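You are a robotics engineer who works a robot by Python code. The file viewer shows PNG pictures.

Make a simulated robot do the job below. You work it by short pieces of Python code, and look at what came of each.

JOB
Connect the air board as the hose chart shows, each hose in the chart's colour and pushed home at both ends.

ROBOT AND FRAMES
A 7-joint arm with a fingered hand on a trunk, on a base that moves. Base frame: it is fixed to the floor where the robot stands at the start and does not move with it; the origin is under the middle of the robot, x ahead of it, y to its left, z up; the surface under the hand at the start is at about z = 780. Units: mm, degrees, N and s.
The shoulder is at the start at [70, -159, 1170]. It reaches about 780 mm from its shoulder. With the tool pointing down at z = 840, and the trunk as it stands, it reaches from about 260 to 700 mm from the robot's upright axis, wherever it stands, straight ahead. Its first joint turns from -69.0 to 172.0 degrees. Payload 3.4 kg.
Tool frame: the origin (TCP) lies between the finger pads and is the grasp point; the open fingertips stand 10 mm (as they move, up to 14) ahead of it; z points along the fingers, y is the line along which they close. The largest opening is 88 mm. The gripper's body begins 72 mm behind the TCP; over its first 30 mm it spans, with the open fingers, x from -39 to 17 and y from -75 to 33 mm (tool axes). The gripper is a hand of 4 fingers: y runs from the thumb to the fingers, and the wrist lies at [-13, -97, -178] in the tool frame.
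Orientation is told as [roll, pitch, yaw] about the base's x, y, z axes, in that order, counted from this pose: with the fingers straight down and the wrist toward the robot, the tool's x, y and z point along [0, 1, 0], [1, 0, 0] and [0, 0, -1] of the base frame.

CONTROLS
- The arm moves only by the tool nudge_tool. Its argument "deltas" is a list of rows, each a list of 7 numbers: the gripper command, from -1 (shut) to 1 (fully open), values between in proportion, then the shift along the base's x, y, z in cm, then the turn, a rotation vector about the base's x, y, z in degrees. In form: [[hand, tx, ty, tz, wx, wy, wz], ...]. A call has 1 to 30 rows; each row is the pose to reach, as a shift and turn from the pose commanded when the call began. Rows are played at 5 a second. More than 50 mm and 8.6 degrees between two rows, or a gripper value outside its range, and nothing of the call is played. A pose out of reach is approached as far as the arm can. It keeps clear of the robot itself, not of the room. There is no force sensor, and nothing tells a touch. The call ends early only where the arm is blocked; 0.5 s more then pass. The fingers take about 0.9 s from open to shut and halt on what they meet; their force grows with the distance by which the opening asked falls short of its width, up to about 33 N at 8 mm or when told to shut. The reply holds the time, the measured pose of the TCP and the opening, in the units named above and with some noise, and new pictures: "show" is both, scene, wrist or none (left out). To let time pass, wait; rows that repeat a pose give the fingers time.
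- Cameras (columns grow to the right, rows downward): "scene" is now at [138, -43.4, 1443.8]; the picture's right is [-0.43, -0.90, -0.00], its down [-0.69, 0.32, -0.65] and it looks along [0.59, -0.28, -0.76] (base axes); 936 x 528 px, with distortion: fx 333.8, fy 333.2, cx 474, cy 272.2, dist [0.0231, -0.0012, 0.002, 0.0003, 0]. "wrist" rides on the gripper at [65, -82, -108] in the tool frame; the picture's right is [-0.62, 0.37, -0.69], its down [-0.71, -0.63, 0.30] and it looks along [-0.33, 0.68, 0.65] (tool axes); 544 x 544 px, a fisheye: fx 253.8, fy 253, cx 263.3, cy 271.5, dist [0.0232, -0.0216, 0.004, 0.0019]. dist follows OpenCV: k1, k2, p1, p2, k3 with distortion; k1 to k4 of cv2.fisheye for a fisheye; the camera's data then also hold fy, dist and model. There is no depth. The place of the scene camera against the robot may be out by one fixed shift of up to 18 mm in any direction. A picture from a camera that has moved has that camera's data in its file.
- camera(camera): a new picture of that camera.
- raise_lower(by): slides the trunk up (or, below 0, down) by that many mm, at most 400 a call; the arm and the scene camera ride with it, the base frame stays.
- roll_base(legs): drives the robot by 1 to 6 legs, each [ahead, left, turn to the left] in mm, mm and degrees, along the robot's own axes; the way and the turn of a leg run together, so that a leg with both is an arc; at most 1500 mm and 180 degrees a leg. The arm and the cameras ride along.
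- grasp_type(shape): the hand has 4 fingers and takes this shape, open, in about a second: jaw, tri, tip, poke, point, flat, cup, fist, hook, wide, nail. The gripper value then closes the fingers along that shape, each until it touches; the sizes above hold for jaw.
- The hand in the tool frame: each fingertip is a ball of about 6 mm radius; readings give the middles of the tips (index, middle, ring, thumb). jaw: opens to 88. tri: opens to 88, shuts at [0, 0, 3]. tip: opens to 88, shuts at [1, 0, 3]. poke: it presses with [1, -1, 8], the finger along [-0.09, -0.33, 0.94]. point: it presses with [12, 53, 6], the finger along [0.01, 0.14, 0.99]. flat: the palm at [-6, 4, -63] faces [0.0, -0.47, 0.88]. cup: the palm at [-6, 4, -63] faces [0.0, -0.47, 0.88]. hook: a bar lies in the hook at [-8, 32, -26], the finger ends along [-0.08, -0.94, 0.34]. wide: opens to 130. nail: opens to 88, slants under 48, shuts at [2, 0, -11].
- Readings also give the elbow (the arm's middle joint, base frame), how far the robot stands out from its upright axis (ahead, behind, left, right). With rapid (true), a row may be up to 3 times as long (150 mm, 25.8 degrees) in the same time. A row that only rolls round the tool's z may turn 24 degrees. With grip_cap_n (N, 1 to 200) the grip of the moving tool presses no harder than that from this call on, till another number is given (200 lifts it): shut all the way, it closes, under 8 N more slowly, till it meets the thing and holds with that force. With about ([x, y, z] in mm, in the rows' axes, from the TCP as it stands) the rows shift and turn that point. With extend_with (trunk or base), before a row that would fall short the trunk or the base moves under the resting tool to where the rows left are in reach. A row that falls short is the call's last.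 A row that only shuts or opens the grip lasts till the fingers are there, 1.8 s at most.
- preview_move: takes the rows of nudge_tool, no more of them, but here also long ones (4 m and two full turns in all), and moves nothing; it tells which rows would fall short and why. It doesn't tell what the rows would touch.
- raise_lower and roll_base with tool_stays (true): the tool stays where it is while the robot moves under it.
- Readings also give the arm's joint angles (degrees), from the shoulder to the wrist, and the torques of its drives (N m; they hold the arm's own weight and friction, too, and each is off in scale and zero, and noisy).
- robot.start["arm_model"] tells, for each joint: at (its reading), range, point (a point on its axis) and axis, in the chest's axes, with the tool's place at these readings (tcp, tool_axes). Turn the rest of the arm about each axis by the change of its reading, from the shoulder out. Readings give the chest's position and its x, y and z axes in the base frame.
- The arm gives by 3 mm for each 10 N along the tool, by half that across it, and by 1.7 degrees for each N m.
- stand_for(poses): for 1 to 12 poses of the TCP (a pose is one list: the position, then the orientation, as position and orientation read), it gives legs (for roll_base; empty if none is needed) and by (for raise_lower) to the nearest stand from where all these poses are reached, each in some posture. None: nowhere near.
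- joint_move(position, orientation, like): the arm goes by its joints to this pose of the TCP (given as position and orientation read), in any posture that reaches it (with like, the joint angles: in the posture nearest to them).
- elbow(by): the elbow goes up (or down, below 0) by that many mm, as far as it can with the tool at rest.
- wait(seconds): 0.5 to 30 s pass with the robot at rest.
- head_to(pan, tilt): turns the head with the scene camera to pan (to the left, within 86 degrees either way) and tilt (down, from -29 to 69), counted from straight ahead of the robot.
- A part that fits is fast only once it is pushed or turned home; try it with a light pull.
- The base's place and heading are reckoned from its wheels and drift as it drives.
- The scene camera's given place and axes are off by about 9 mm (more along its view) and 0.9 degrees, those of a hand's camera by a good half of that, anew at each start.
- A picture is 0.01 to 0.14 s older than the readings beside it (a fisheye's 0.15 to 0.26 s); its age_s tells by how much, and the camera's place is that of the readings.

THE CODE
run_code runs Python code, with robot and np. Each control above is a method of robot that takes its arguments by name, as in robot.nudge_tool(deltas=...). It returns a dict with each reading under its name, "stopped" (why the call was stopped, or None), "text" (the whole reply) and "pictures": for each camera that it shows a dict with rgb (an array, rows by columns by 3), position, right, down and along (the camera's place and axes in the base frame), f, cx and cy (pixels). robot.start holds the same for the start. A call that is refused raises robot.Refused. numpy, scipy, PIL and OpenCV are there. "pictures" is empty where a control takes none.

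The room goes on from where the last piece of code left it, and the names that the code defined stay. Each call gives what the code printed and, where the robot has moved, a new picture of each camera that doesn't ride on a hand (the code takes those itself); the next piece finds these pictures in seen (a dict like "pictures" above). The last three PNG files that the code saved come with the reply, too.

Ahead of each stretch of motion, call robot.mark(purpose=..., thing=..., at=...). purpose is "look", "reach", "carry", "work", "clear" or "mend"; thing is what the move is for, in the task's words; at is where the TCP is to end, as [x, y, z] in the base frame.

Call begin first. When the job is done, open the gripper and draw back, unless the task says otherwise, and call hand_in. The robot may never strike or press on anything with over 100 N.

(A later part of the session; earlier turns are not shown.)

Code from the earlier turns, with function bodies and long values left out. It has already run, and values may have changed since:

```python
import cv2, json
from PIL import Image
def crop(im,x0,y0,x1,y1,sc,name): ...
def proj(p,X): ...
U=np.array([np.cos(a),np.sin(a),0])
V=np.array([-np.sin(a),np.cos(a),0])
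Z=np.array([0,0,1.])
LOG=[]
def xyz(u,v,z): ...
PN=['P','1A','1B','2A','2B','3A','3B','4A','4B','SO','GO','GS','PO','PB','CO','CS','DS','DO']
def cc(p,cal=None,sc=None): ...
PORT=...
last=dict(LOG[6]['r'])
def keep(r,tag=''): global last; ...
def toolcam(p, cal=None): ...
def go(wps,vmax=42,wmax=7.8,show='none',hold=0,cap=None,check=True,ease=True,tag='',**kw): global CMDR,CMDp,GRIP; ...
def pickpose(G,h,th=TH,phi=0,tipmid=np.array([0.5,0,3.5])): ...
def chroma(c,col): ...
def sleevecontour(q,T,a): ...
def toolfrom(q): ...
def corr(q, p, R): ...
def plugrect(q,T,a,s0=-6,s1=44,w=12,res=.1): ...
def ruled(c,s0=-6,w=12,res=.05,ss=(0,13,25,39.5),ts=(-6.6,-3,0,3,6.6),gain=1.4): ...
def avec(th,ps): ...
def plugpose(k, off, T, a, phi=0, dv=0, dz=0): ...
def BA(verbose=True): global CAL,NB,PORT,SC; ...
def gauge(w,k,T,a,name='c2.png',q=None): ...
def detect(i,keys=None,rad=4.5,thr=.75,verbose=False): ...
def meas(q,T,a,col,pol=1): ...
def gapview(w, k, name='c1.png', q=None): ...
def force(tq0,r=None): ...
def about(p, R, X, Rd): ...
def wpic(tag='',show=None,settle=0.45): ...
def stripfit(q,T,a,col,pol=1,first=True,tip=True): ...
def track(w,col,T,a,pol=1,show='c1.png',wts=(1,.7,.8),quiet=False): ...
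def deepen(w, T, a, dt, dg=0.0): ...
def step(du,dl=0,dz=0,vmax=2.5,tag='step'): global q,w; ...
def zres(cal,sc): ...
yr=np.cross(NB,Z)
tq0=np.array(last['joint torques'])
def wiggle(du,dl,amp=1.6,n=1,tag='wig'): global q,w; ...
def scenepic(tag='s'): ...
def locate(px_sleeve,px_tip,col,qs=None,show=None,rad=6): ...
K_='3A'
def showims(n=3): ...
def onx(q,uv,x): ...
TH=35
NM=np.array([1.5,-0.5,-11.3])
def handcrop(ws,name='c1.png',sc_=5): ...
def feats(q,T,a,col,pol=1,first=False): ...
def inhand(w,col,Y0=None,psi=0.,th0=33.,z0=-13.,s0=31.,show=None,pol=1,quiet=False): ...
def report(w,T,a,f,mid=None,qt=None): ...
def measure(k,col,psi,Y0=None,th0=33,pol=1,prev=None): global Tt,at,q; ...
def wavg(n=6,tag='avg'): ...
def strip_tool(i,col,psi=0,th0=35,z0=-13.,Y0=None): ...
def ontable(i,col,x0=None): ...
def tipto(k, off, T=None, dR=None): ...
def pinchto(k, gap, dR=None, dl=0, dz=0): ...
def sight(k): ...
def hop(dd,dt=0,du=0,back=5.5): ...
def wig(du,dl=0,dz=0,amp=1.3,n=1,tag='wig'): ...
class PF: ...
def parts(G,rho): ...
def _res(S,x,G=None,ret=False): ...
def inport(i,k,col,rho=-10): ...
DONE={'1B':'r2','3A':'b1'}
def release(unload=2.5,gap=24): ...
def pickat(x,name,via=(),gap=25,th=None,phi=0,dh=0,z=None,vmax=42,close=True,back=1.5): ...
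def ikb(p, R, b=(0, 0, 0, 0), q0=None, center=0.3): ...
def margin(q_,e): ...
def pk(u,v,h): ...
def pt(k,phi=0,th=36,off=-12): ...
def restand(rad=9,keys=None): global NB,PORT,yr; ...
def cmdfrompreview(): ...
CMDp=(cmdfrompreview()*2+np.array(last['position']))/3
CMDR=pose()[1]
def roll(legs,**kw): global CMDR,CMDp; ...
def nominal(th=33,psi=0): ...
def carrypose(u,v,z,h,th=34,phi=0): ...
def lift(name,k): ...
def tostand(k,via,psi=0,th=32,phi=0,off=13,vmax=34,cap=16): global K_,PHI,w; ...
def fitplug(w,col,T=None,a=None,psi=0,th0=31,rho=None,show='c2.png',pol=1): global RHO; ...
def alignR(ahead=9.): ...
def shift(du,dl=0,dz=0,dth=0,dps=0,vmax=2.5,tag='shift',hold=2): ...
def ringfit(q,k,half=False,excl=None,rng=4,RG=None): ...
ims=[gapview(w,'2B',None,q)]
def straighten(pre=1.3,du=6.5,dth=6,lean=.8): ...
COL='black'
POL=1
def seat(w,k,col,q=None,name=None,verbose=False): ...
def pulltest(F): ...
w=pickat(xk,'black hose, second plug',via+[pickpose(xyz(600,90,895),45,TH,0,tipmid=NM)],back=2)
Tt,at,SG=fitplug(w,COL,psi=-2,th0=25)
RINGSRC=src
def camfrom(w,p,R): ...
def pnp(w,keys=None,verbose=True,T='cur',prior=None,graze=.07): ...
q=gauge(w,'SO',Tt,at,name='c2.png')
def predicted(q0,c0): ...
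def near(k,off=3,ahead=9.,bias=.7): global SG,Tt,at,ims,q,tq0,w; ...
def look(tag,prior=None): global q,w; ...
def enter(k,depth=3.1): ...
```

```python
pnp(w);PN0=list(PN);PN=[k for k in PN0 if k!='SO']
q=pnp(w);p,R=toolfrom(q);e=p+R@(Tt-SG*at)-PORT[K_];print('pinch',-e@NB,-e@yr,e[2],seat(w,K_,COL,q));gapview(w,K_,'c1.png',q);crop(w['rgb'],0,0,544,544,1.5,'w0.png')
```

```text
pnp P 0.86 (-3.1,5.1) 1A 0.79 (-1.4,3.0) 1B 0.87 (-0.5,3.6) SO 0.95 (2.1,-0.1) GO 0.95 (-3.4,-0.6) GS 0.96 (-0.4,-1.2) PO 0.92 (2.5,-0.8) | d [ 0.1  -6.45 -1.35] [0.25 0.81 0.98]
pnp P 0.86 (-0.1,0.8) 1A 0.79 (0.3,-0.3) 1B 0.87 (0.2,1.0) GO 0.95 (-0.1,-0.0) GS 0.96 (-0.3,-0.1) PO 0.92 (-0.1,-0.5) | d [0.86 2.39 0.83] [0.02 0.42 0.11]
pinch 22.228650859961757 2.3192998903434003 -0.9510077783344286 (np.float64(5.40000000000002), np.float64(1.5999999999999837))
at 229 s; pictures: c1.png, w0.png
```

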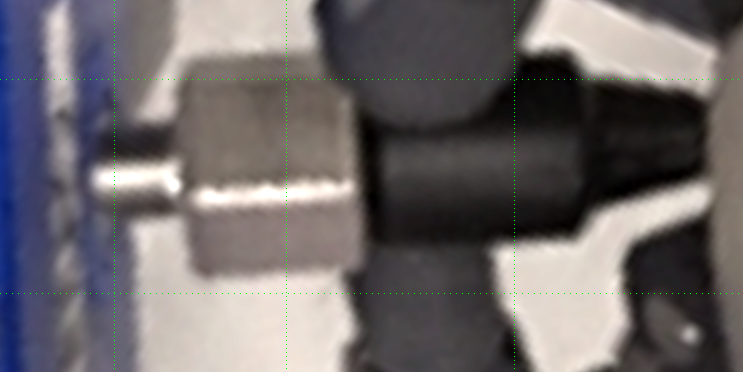

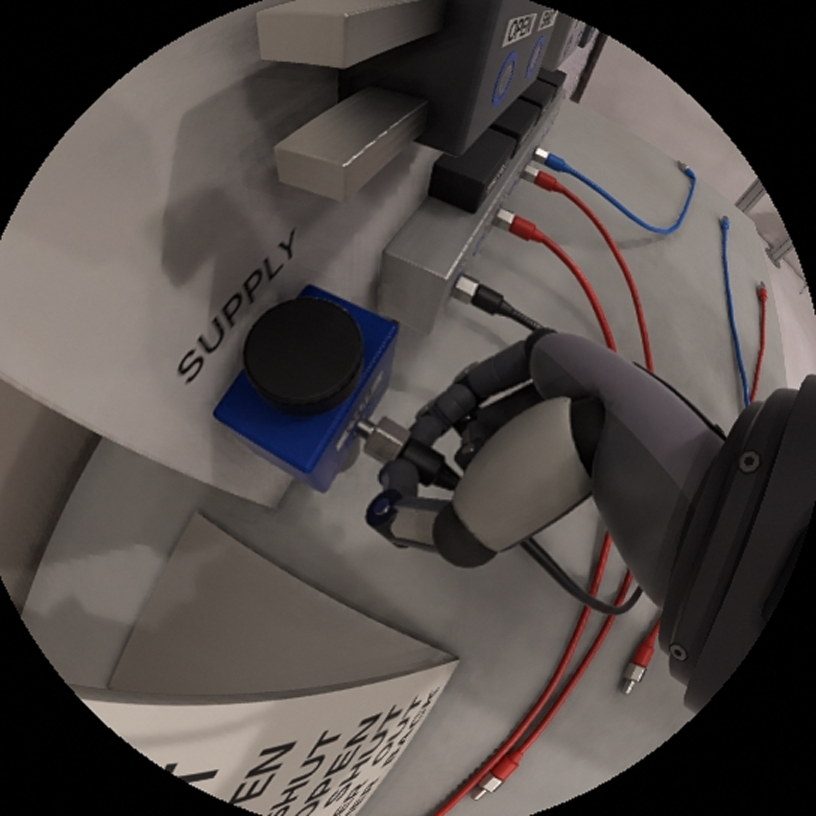

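```python
g_,o_,F=wig(7.5,.7,.6,amp=1.3,n=2);showims(1)
```

```text
wig: gap 1.0 off -1.2 | F [11.9  2.3  3.3] fg 5.5 | pinch before 15.9 left -0.2 up -0.9 | tip(est) before -11.2 deep -9.3 across -1.7 | cam before 15 | 2 rings
at 231 s; pictures: scene, c1.png
```

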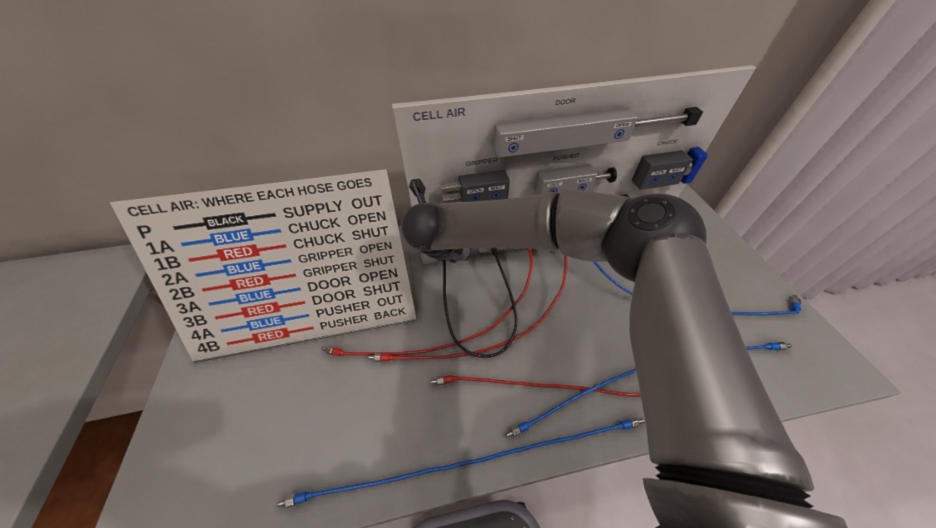

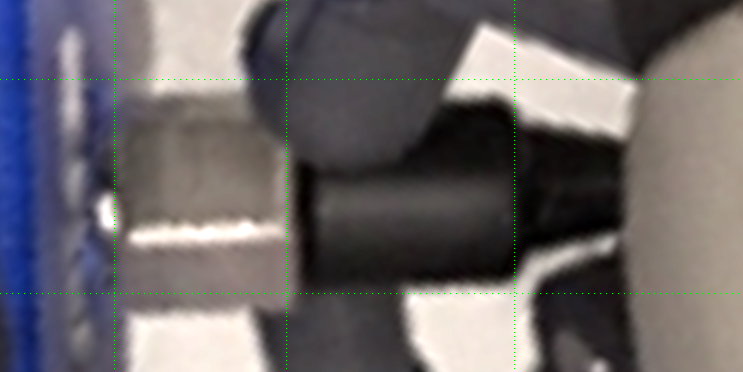

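```python
g_,o_,F=wig(2.6,0,0,amp=1.1,n=1);showims(2)
```

```text
wig: gap -0.6 off -2.3 | F [14.8  2.4  3.6] fg 5.5 | pinch before 14.1 left -1.6 up -1.1 | tip(est) before -13.1 deep -8.8 across -2.9 | cam before 13 | 2 rings
at 232 s; pictures: scene, c1.png
```

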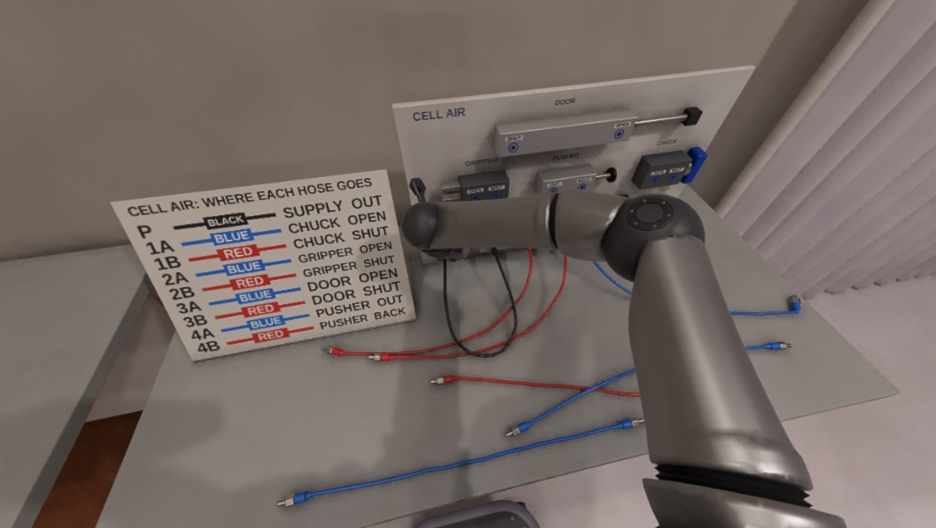

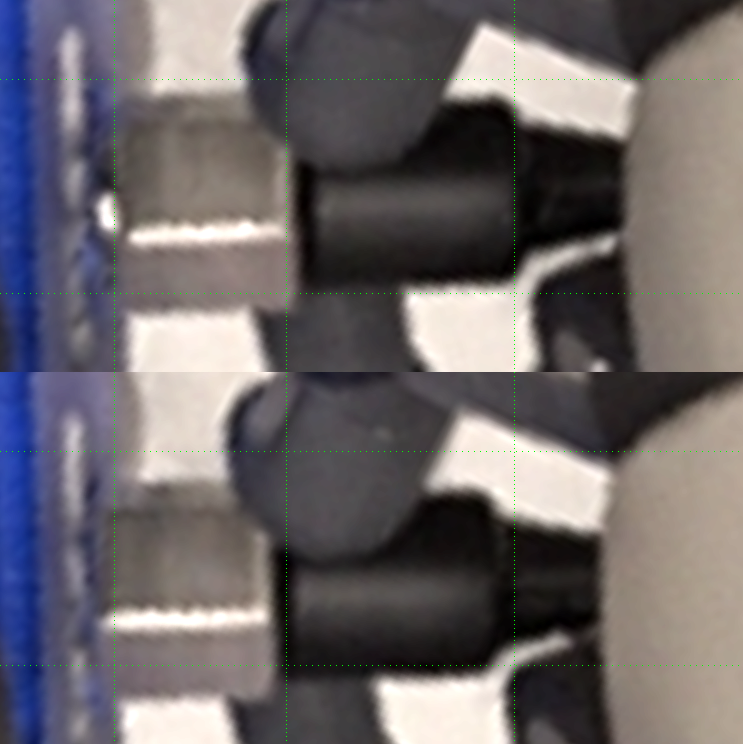

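```python
pulltest(F);showims(2)
qs=scenepic();xb=locate((523,428),(506,436),'blue',qs,show='c2.png')
print(margin(*ikb(*pk(*xb))),margin(*ikb(*pt('4A',0,30))))
```

```text
pull: gap -0.2 off 0.5 | F [-8.6 -0.9  2.5] fg 4.7 | pinch before 17.4 left 1.1 up -0.4 | tip(est) before -9.7 deep -10.2 across -0.6 | cam before 17 | 4 rings
plug [430.3 -21.  103.6] 0.44
  3/j4  59/j6
at 234 s; pictures: scene, c1.png, c2.png
```

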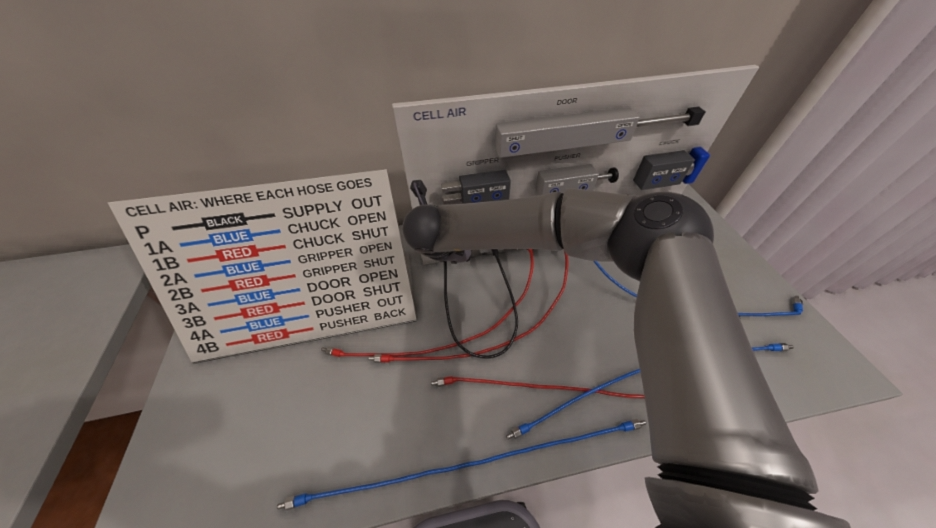

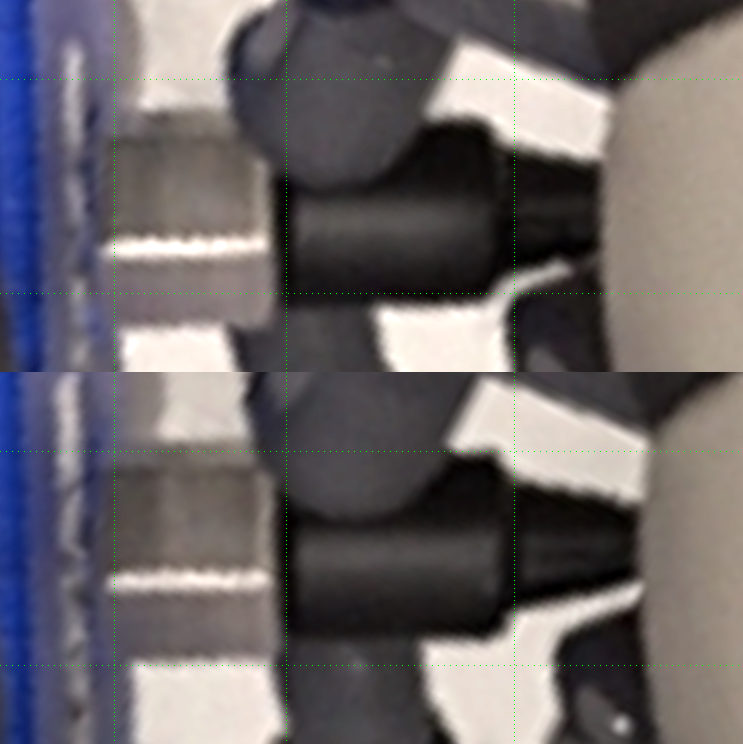

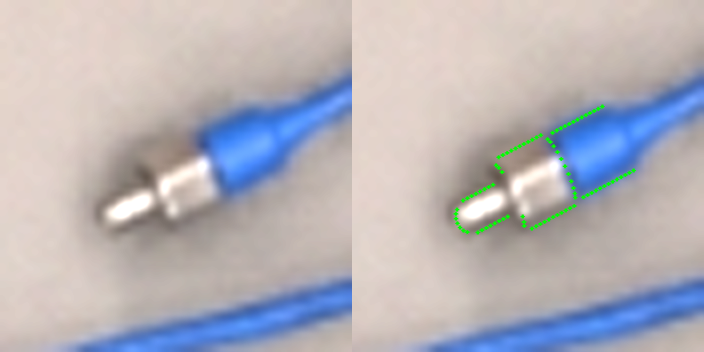

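```python
DONE['SO']='k'
def trunk(by,**kw):
    global CMDp,CMDR
    r=keep(robot.raise_lower(by=by,**kw),'trunk');c=CMDp+(0 if kw.get('tool_stays') else by*Z);CMDp=(cmdfrompreview()*2+np.array(last['position']))/3;print('trunk',r['stopped'],CMDp-c,last['trunk travel left (down, up)'])
via=release(unload=3.5)
go(via)
robot.mark(purpose='reach',thing='blue hose for 4A, first plug',at=list(pk(*xb)[0]))
trunk(90)
w=pickat(xb,'blue hose for 4A, first plug',[pickpose(xyz(560,20,915),55,TH,0,tipmid=NM)],back=3.5);handcrop([w]);print(last['clock'])
```

```text
trunk None [-0.4  1.1  0.6] [-823.0, 17.0]
lag [ 1.1 -0.6  2.1]
gripped 8.1 [3.1, 8.2, -10.8] [1.5, -13.1, -12.0]
245.1
at 245 s; pictures: scene, c1.png
```

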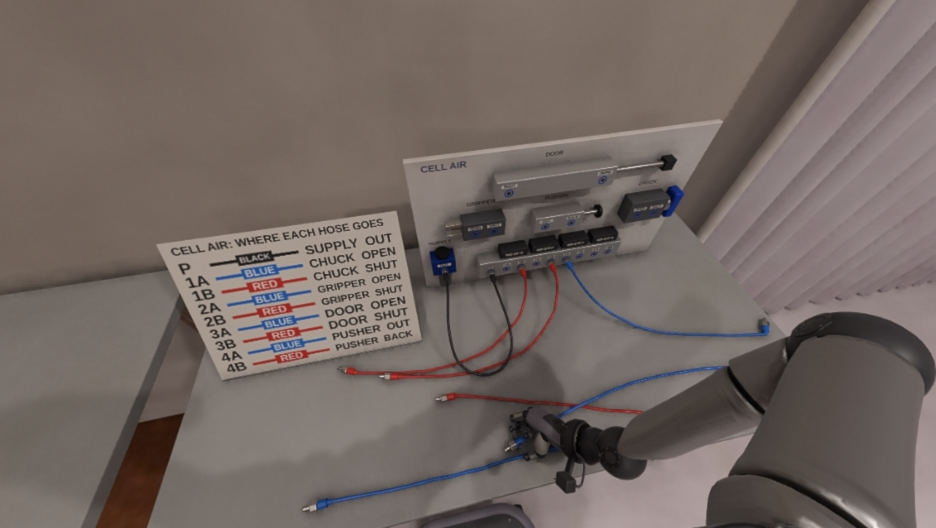

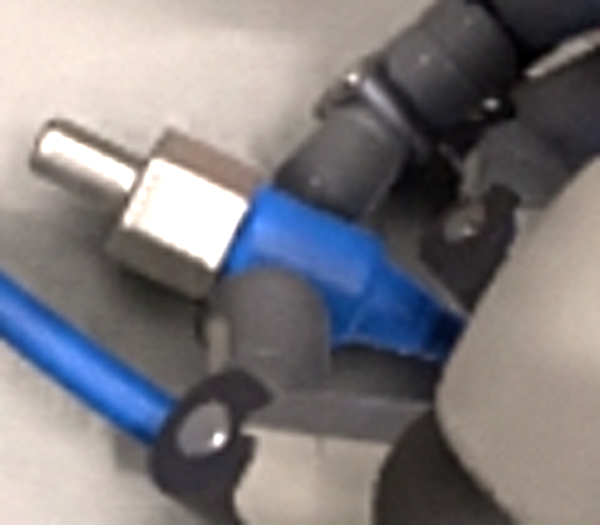

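```python
COL='blue'
lift('blue hose for 4A, first plug','4A')
tostand('4A',[carrypose(480,-15,850,75),carrypose(570,-105,880,32),carrypose(645,-245,885,6),carrypose(700,-316,868,0)],psi=-3,th=30)
crop(w['rgb'],0,0,544,544,1.5,'w0.png')
Tt,at,SG=fitplug(w,COL,psi=-4,th0=25);q=gauge(w,K_,Tt,at,name=None)
```

```text
lifted fg 8.0
fg 5.6 [3.4, 7.9, -10.3] [1.8, -12.8, -10.8] lag [-2.8  0.2  0.6]
fit [ 0.1  0.3  2.1 -0.6  2.8  2.8] cost 3.7 | depth by y -1.3 by z -4.8 -> -1.8 | T [30.6 -4.2  3. ] G [  1.8  -3.2 -10.1] s 31.7 th 24.4 psi -1.8
pnp 2B 0.96 (-0.1,-0.2) 3A 0.95 (0.0,0.2) 3B 0.95 (0.1,-0.0) 4A 0.96 (0.0,-0.0) 4B 0.95 (-0.0,0.1) CO 0.97 (-0.0,-0.0) CS 0.78 (-0.2,-0.0) | d [ 1.02 -0.83 -1.14] [0.03 0.04 0.04]
tip to port 4A: before face 13.8, left -0.8, up 0.2; axis left -0.7 deg, up 5.6 deg
at 251 s; pictures: scene, w0.png, c2.png
```

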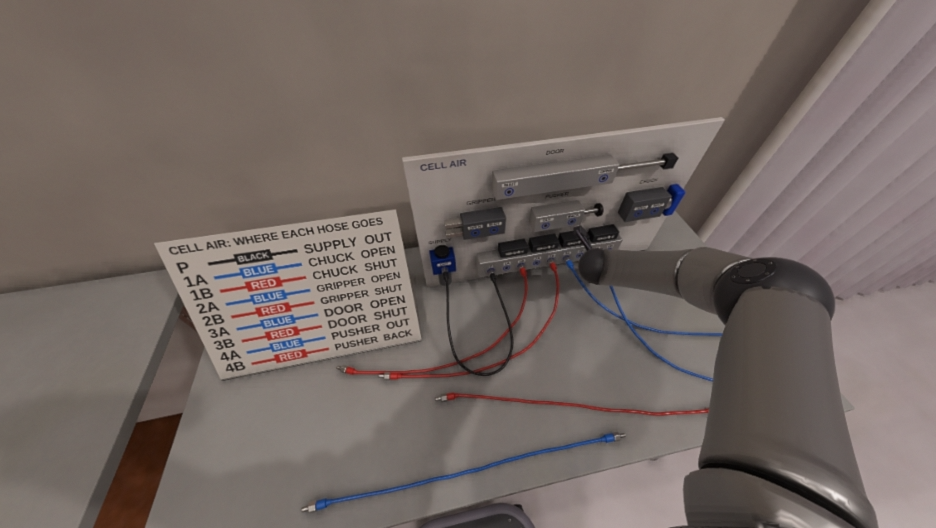

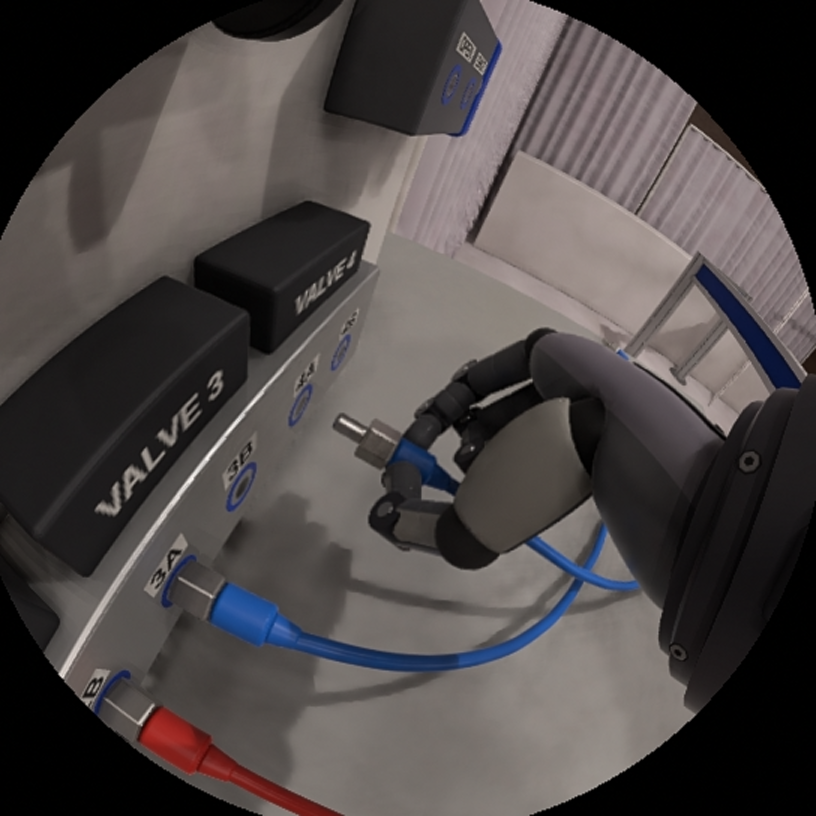

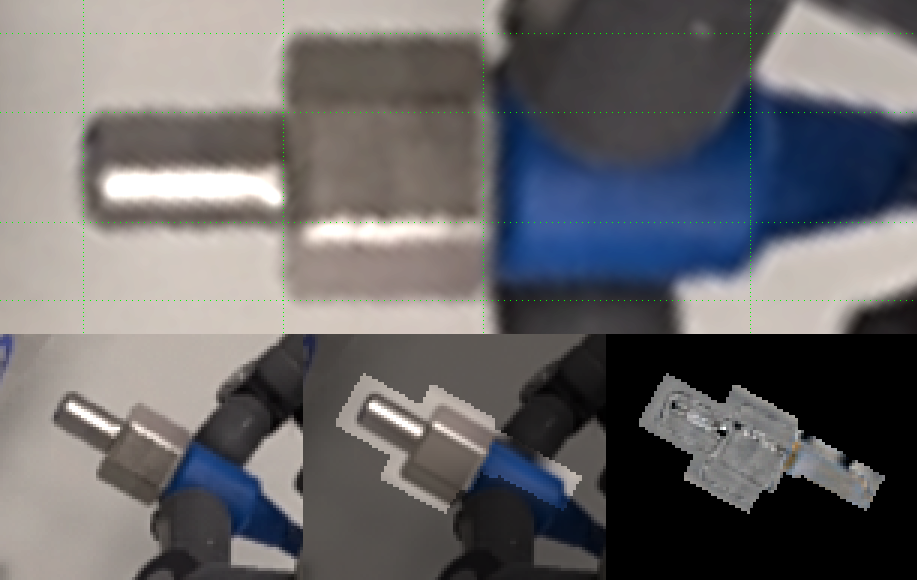

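```python
def insert(ahead=9.,dth=6,start=0):
    global F
    if start<1:
        near(K_,ahead=ahead);p,R=toolfrom(q);e=p+R@Tt-PORT[K_]
        if np.linalg.norm(e-NB*(e@NB))>2.5 or last['finger_gap']<3.5: return 'near?'
    if start<2:
        g_,o_,F=enter(K_)
        if not(8<g_<11.15 and F[0]<3.6): return 'enter?'
    if start<3:
        g_,o_,F=straighten(dth=dth)
        if not(g_<7.5 and F[0]<11 and last['finger_gap']>3.5 and abs(o_)<1.3): return 'straighten?'
    g_,o_,F=wig(8.5-.4*max(0,F[0]-6.5),2.3-.8*o_,.6+.6*o_,amp=1.3,n=2)
    return 'home' if g_<.35 else 'wig?'
print(insert());showims(4)
```

```text
lean kept 3.6 deg
fit [-0.2 -0.   1.9 -0.1 -1.7  3.4] cost 3.8 | depth by y -1.7 by z -5.2 -> -2.1 | T [30.7 -4.2  2.9] G [  1.8  -3.1 -10. ] s 31.7 th 24.2 psi -2.0
depth change -0.1
pnp 2B 0.94 (-0.7,-0.3) 3A 0.93 (-0.3,0.2) 3B 0.93 (0.1,0.1) 4A 0.90 (0.1,-0.0) 4B 0.90 (0.1,0.1) CO 0.96 (-0.3,0.1) | d [0.75 0.09 0.27] [ 0.05 -0.06 -0.28]
tip to port 4A: before face 2.6, left 0.1, up 0.3; axis left 2.0 deg, up 3.1 deg
enter: gap 10.1 off -0.5 | F [0.4 0.8 1.8] fg 5.6 | pinch before 29.1 left -2.2 up -1.5 | tip(est) before -2.5 deep 0.5 across -1.0 | cam before 20 | 6 rings
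straighten: gap 5.2 off -0.2 | F [7.5 3.4 1.1] fg 5.5 | pinch before 24.0 left -0.1 up 0.5 | tip(est) before -7.3 deep -5.2 across -2.0 | cam before 27 | 6 rings
wig: gap -0.4 off 0.3 | F [11.2  4.9  1.6] fg 5.7 | pinch before 18.1 left 1.0 up 0.1 | tip(est) before -13.2 deep -5.5 across -0.9 | cam before 21 | 6 rings
home
at 258 s; pictures: scene, c2.png, c1.png
```

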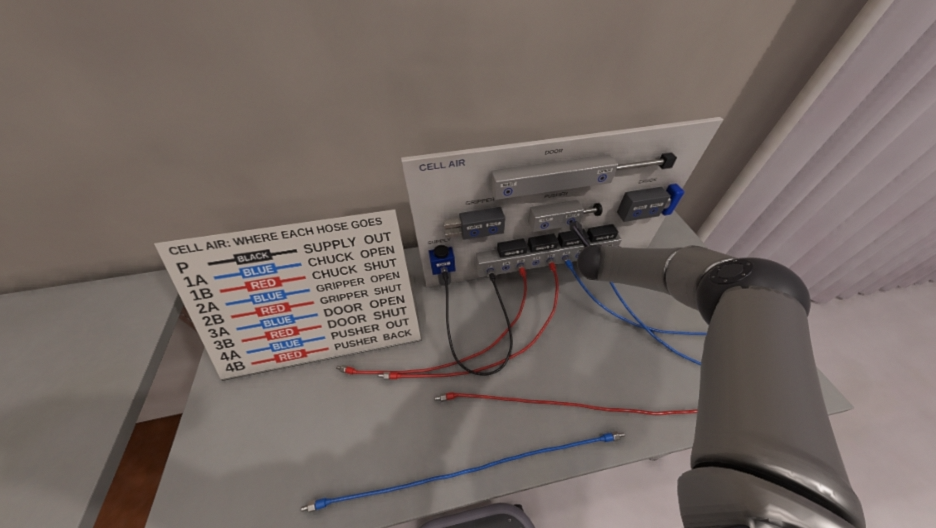

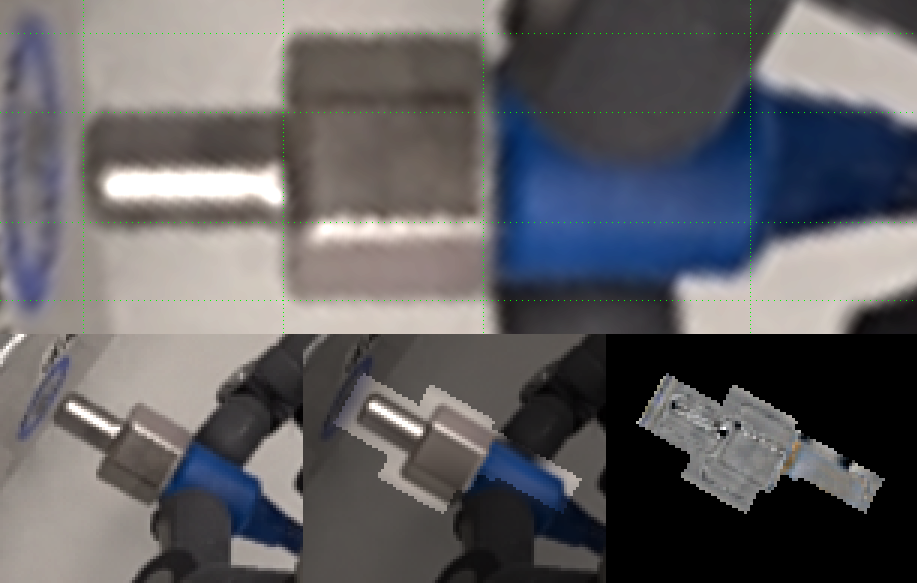

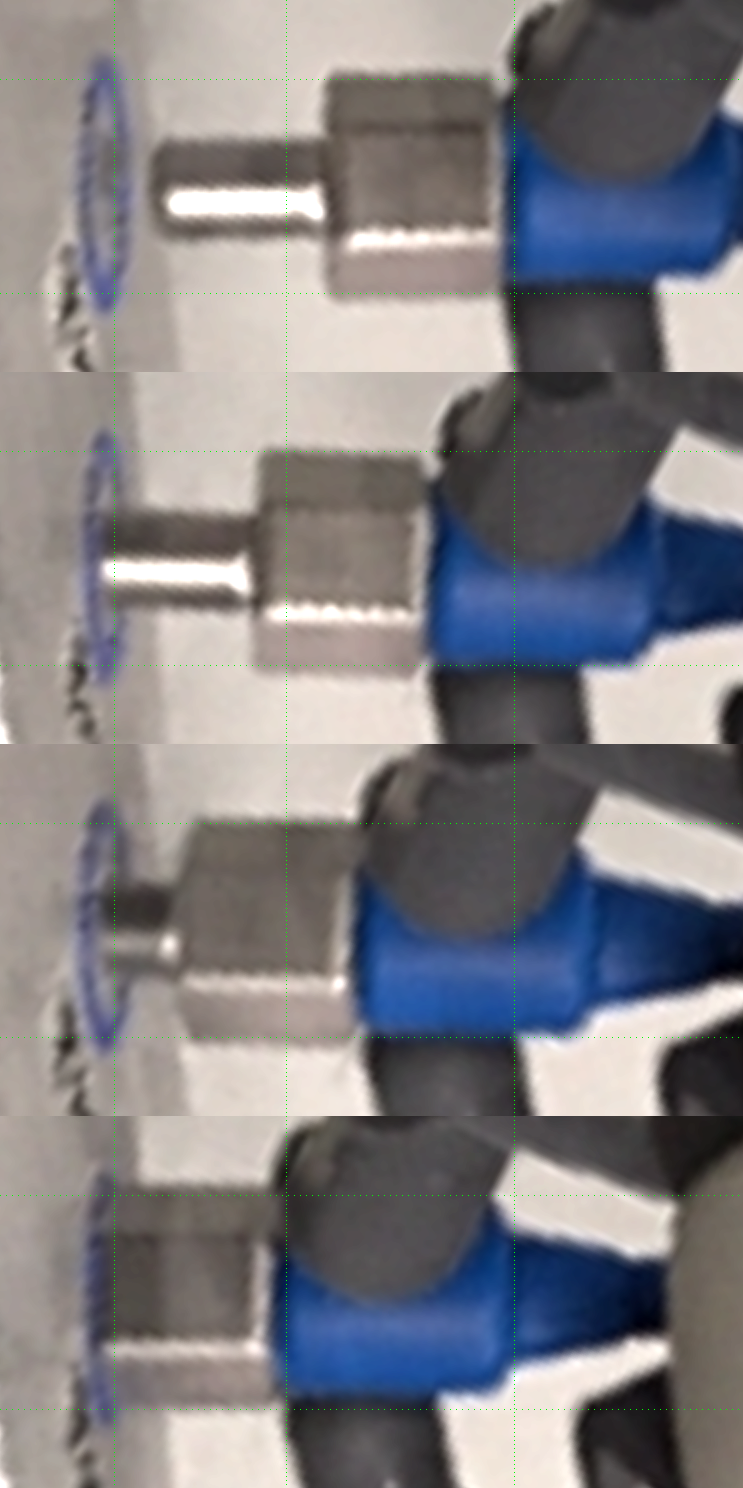

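```python
def pulltest(F):
    c0=CMDp.copy()
    go([(c0+1.0*NB,CMDR),(c0-(F[0]*.52+4.2)*NB+F[1]*.85*yr-.25*F[2]*Z,CMDR)],vmax=4,hold=2,ease=False);return look('pull')
g_,o_,F=pulltest(F);showims(1)
qs=scenepic();xb=locate((608,438),(625,435),'blue',qs,show='c2.png')
print(margin(*ikb(*pk(*xb))),margin(*ikb(*pt('2A',0,30))))
```

```text
pull: gap -0.2 off 0.3 | F [-5.8  2.6  2. ] fg 5.6 | pinch before 19.3 left 0.8 up -0.1 | tip(est) before -12.0 deep -5.4 across -0.8 | cam before 23 | 6 rings
plug [ 401.9 -193.   -91.9] 0.42
 38/j4  51/j6
at 260 s; pictures: scene, c1.png, c2.png
```

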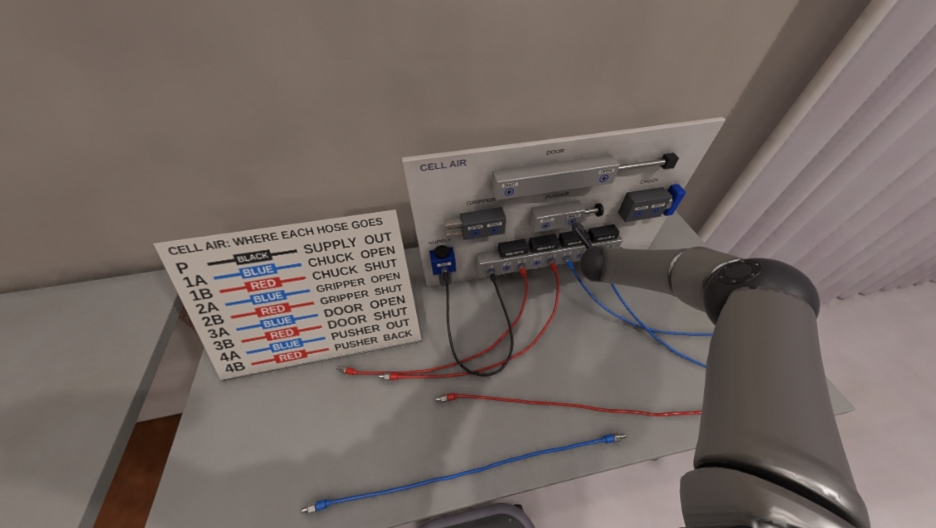

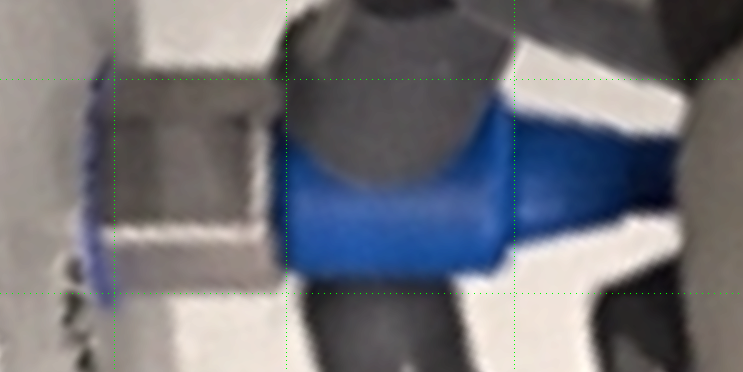

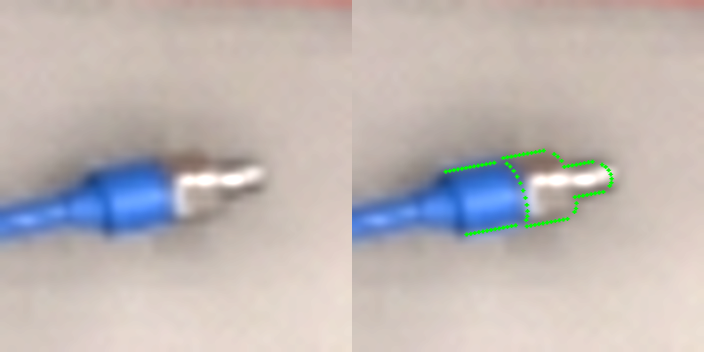

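```python
DONE['4A']='b2'
via=release(unload=2.5)
w=pickat(xb,'blue hose for 2A, first plug',via+[pickpose(xyz(570,-260,895),-45,TH,0,tipmid=NM)],back=3.5);handcrop([w]);print(last['clock'])
```

```text
lag [ 0.8  0.5 -0. ]
gripped 7.6 [3.1, 7.8, -10.1] [2.1, -13.1, -11.7]
267.8
at 268 s; pictures: scene, c1.png
```

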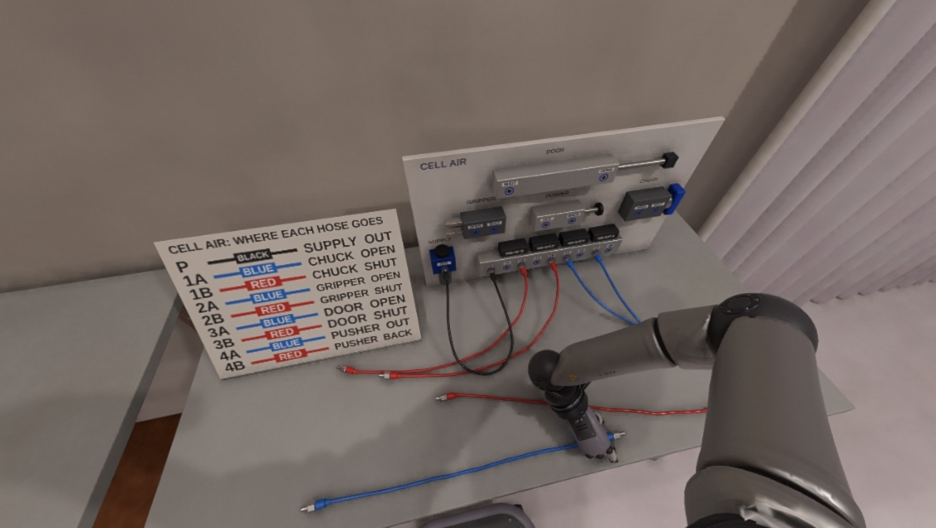

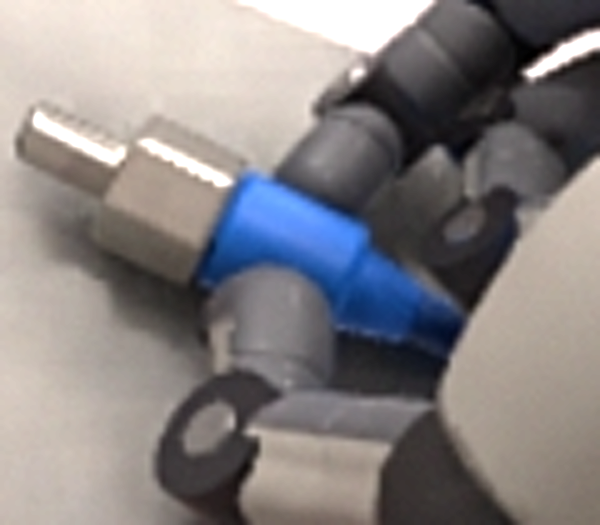

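```python
COL='blue'
lift('blue hose for 2A, first plug','2A')
tostand('2A',[carrypose(460,-222,850,-62),carrypose(570,-205,878,-25,32),carrypose(685,-172,872,-3,30)],psi=0,th=29)
crop(w['rgb'],0,0,544,544,1.5,'w0.png')
Tt,at,SG=fitplug(w,COL,psi=0,th0=25);q=gauge(w,K_,Tt,at,name=None)
```

```text
lifted fg 7.5
fg 6.4 [2.9, 7.1, -10.2] [2.1, -13.1, -11.7] lag [ 0.6  0.1 -0.8]
fit [-0.2  0.2  0.7 -0.5 -3.9  1.1] cost 3.7 | depth by y -1.8 by z -4.1 -> -2.1 | T [33.  -4.5  3. ] G [  2.1  -3.3 -10.8] s 33.8 th 24.2 psi -2.0
pnp P 0.95 (0.0,0.3) 1A 0.98 (0.2,-0.2) 1B 0.94 (-0.0,0.1) 2A 0.96 (0.0,-0.1) 2B 0.88 (-0.9,0.9) 3A 0.95 (-0.1,0.3) 3B 0.96 (0.1,-0.1) 4A 0.88 (0.2,0.2) PB 0.97 (-0.3,-0.4) | d [ 0.83  1.43 -1.2 ] [0.2  0.07 0.08]
tip to port 2A: before face 10.9, left 1.6, up -0.1; axis left 2.2 deg, up 4.9 deg
at 273 s; pictures: scene, w0.png, c2.png
```

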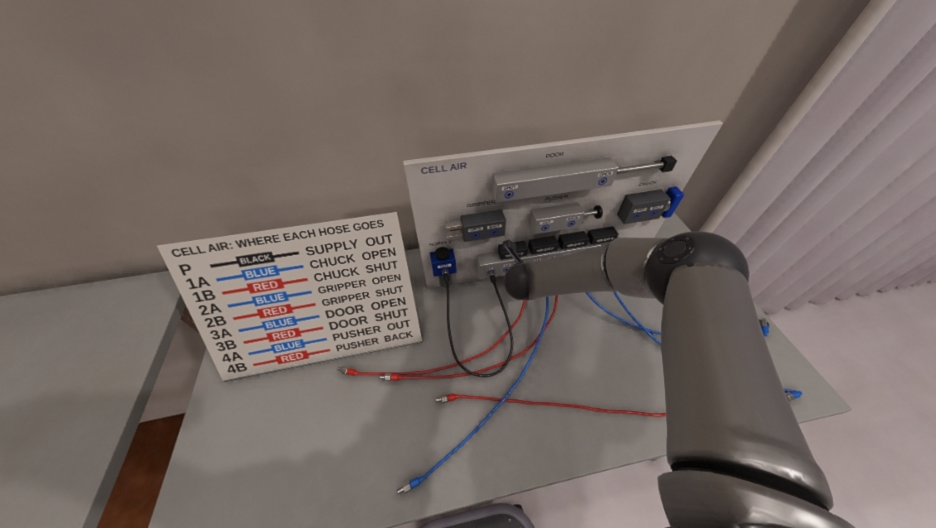

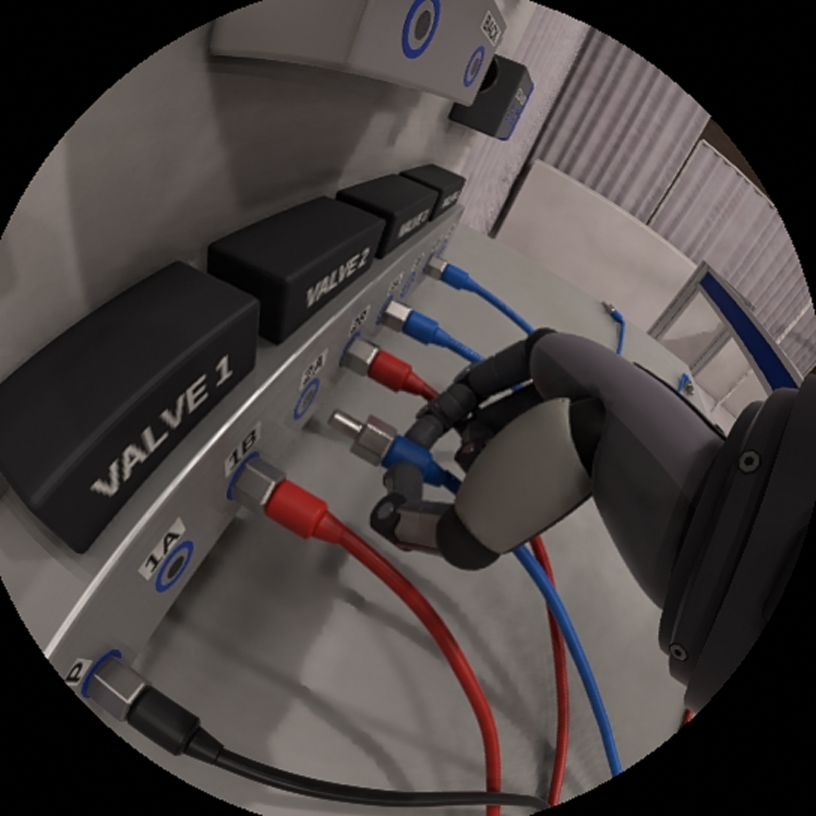

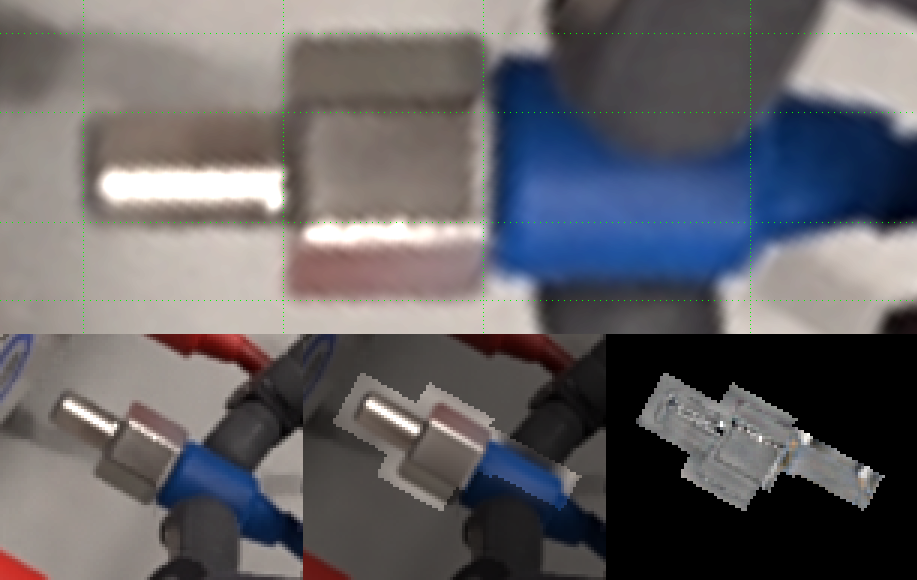

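```python
r_=insert();print(r_)
if r_=='home': g_,o_,F=pulltest(F)
Image.fromarray(np.hstack([np.vstack(ims[-4:-2]),np.vstack(ims[-2:])])[:,:,:] if len(ims)>=4 else np.vstack(ims)).save('c1.png')
import os;os.remove('c2.png')
```

```text
lean kept 3.9 deg
fit [-0.3  0.   1.4 -0.3 -0.8  1.4] cost 3.8 | depth by y -1.1 by z -3.6 -> -1.6 | T [32.9 -4.3  3.1] G [  2.1  -3.4 -10.9] s 33.8 th 24.4 psi -1.4
depth change 0.2
pnp P 0.94 (0.2,0.2) 1A 0.97 (0.0,-0.0) 1B 0.91 (0.1,-0.2) 2A 0.94 (0.1,-0.2) 2B 0.88 (-0.5,0.3) 3A 0.89 (-0.1,0.2) 3B 0.94 (-0.2,0.1) 4A 0.92 (0.4,0.0) PB 0.97 (0.2,-0.3) | d [-0.29 -0.75  0.26] [-0.06  0.05  0.01]
tip to port 2A: before face 3.4, left -1.0, up 0.3; axis left 1.9 deg, up 2.9 deg
enter: gap 10.2 off -0.1 | F [0.7 0.9 1.1] fg 6.4 | pinch before 31.4 left -1.1 up -0.8 | tip(est) before -2.4 deep -0.7 across -0.6 | cam before 22 | 9 rings
straighten: gap 5.9 off -0.1 | F [6.9 2.3 0.9] fg 6.3 | pinch before 27.1 left 0.0 up 0.7 | tip(est) before -6.3 deep -5.7 across -2.1 | cam before 31 | 10 rings
wig: gap 3.2 off -0.1 | F [13.9  3.6  0.1] fg 7.0 | pinch before 22.1 left 0.8 up 1.1 | tip(est) before -11.3 deep -6.4 across -1.8 | cam before 26 | 10 rings
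wig?
at 279 s; pictures: scene, c1.png
```

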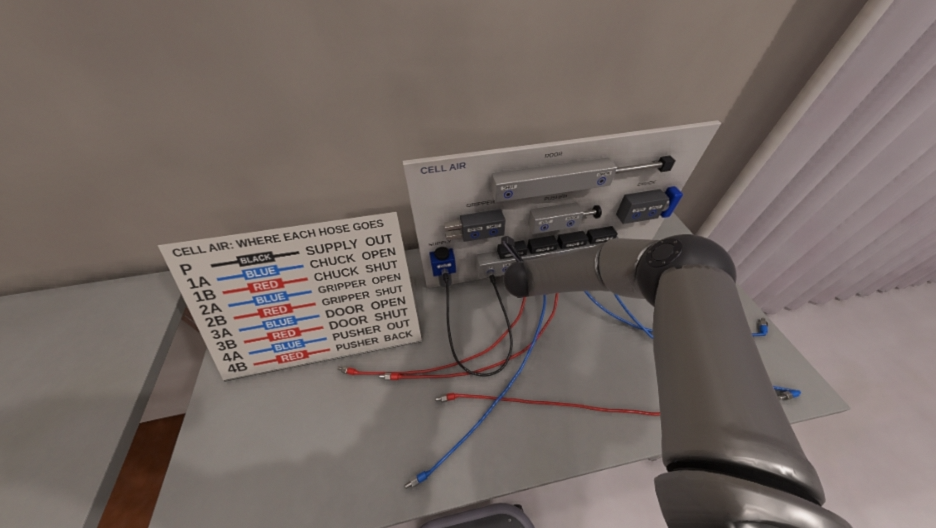

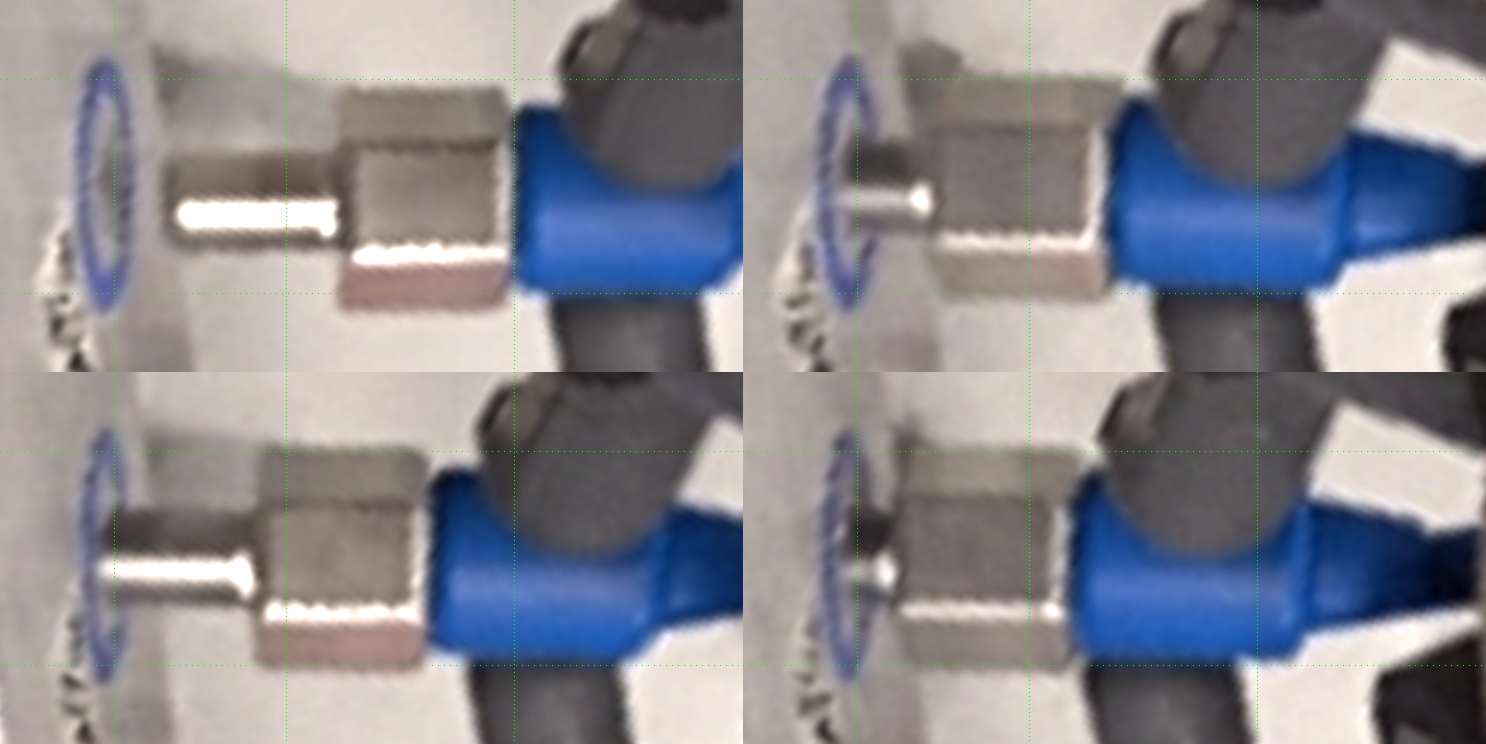

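```python
def show4():
    s=ims[-4:];s=s+[np.zeros_like(s[0])]*(-len(s)%2);h=len(s)//2
    Image.fromarray(np.hstack([np.vstack(s[:h]),np.vstack(s[h:])])).resize((1114,int(279*h)),Image.LANCZOS).save('c1.png')
    if os.path.exists('c2.png'): os.remove('c2.png')
g_,o_,F=wig(3,.3,-.9,amp=1.4,n=1);showims(1)
```

```text
wig: gap -0.5 off -0.0 | F [12.9  4.6 -1.5] fg 6.9 | pinch before 18.3 left 1.1 up 0.9 | tip(est) before -15.1 deep -6.4 across -1.5 | cam before 22 | 10 rings
at 281 s; pictures: scene, c1.png
```

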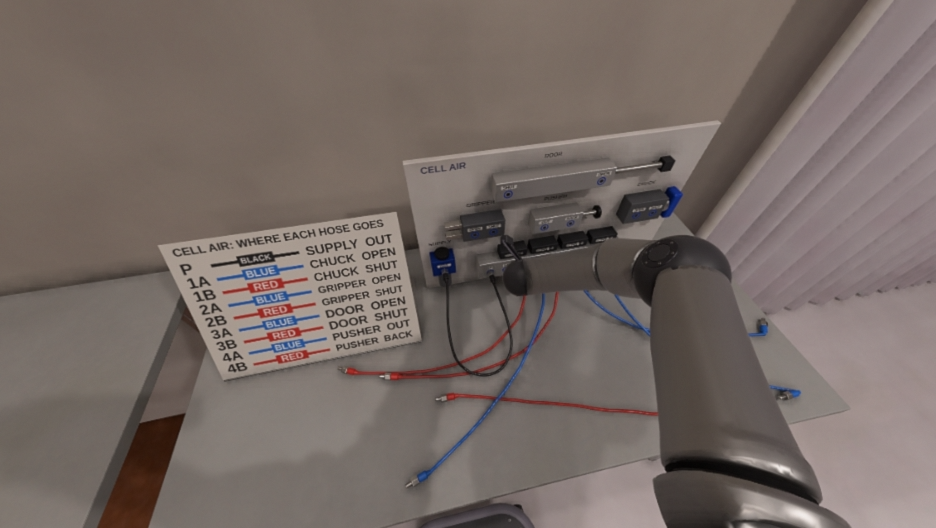

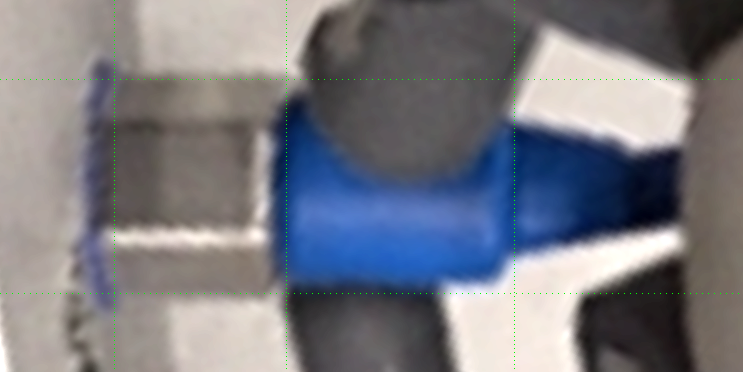

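```python
g_,o_,F=pulltest(F);showims(1)
print([(i,p['tag'],p['r']['clock']) for i,p in enumerate(LOG) if p['cam']=='scene' and i>110])
qs=scenepic()
def topview(qq,u0=340,u1=800,v0=-700,v1=400,res=1.,z=785):
    uu,vv=np.mgrid[u1:u0:-res,v1:v0:-res];X=uu[...,None]*U+vv[...,None]*V+z*Z
    uv=proj(qq,X.reshape(-1,3)).reshape(uu.shape+(2,)).astype(np.float32);c=cv2.remap(qq['rgb'],uv[...,0],uv[...,1],cv2.INTER_CUBIC);c=np.clip(c*1.5,0,255).astype(np.uint8)
    for u in range(int(np.ceil(u0/100))*100,u1,100): c[int((u1-u)/res)-(u==u0),::5]=(255,255,0);cv2.putText(c,str(u),(2,int((u1-u)/res)-2),0,.4,(255,255,0))
    for v in range(int(np.ceil(v0/100))*100,v1,100): c[::5,int((v1-v)/res)-(v==v0)]=(255,255,0);cv2.putText(c,str(v),(int((v1-v)/res)+2,10),0,.4,(255,255,0))
    return c
io=[i for i,p in enumerate(LOG) if p['cam']=='scene' and 205<p['r']['clock']<240]
Image.fromarray(np.vstack([topview(cc(LOG[io[0]])),topview(qs)])).save('c2.png')
```

```text
pull: gap -0.4 off 0.2 | F [-5.7  0.5  1.1] fg 6.5 | pinch before 20.8 left 1.0 up 0.6 | tip(est) before -12.6 deep -6.3 across -1.2 | cam before 25 | 9 rings
[(111, 's', 166.2), (119, 's', 186.8), (127, 's', 208.8), (136, 's', 234.3), (144, 's', 259.7)]
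at 283 s; pictures: scene, c1.png, c2.png
```

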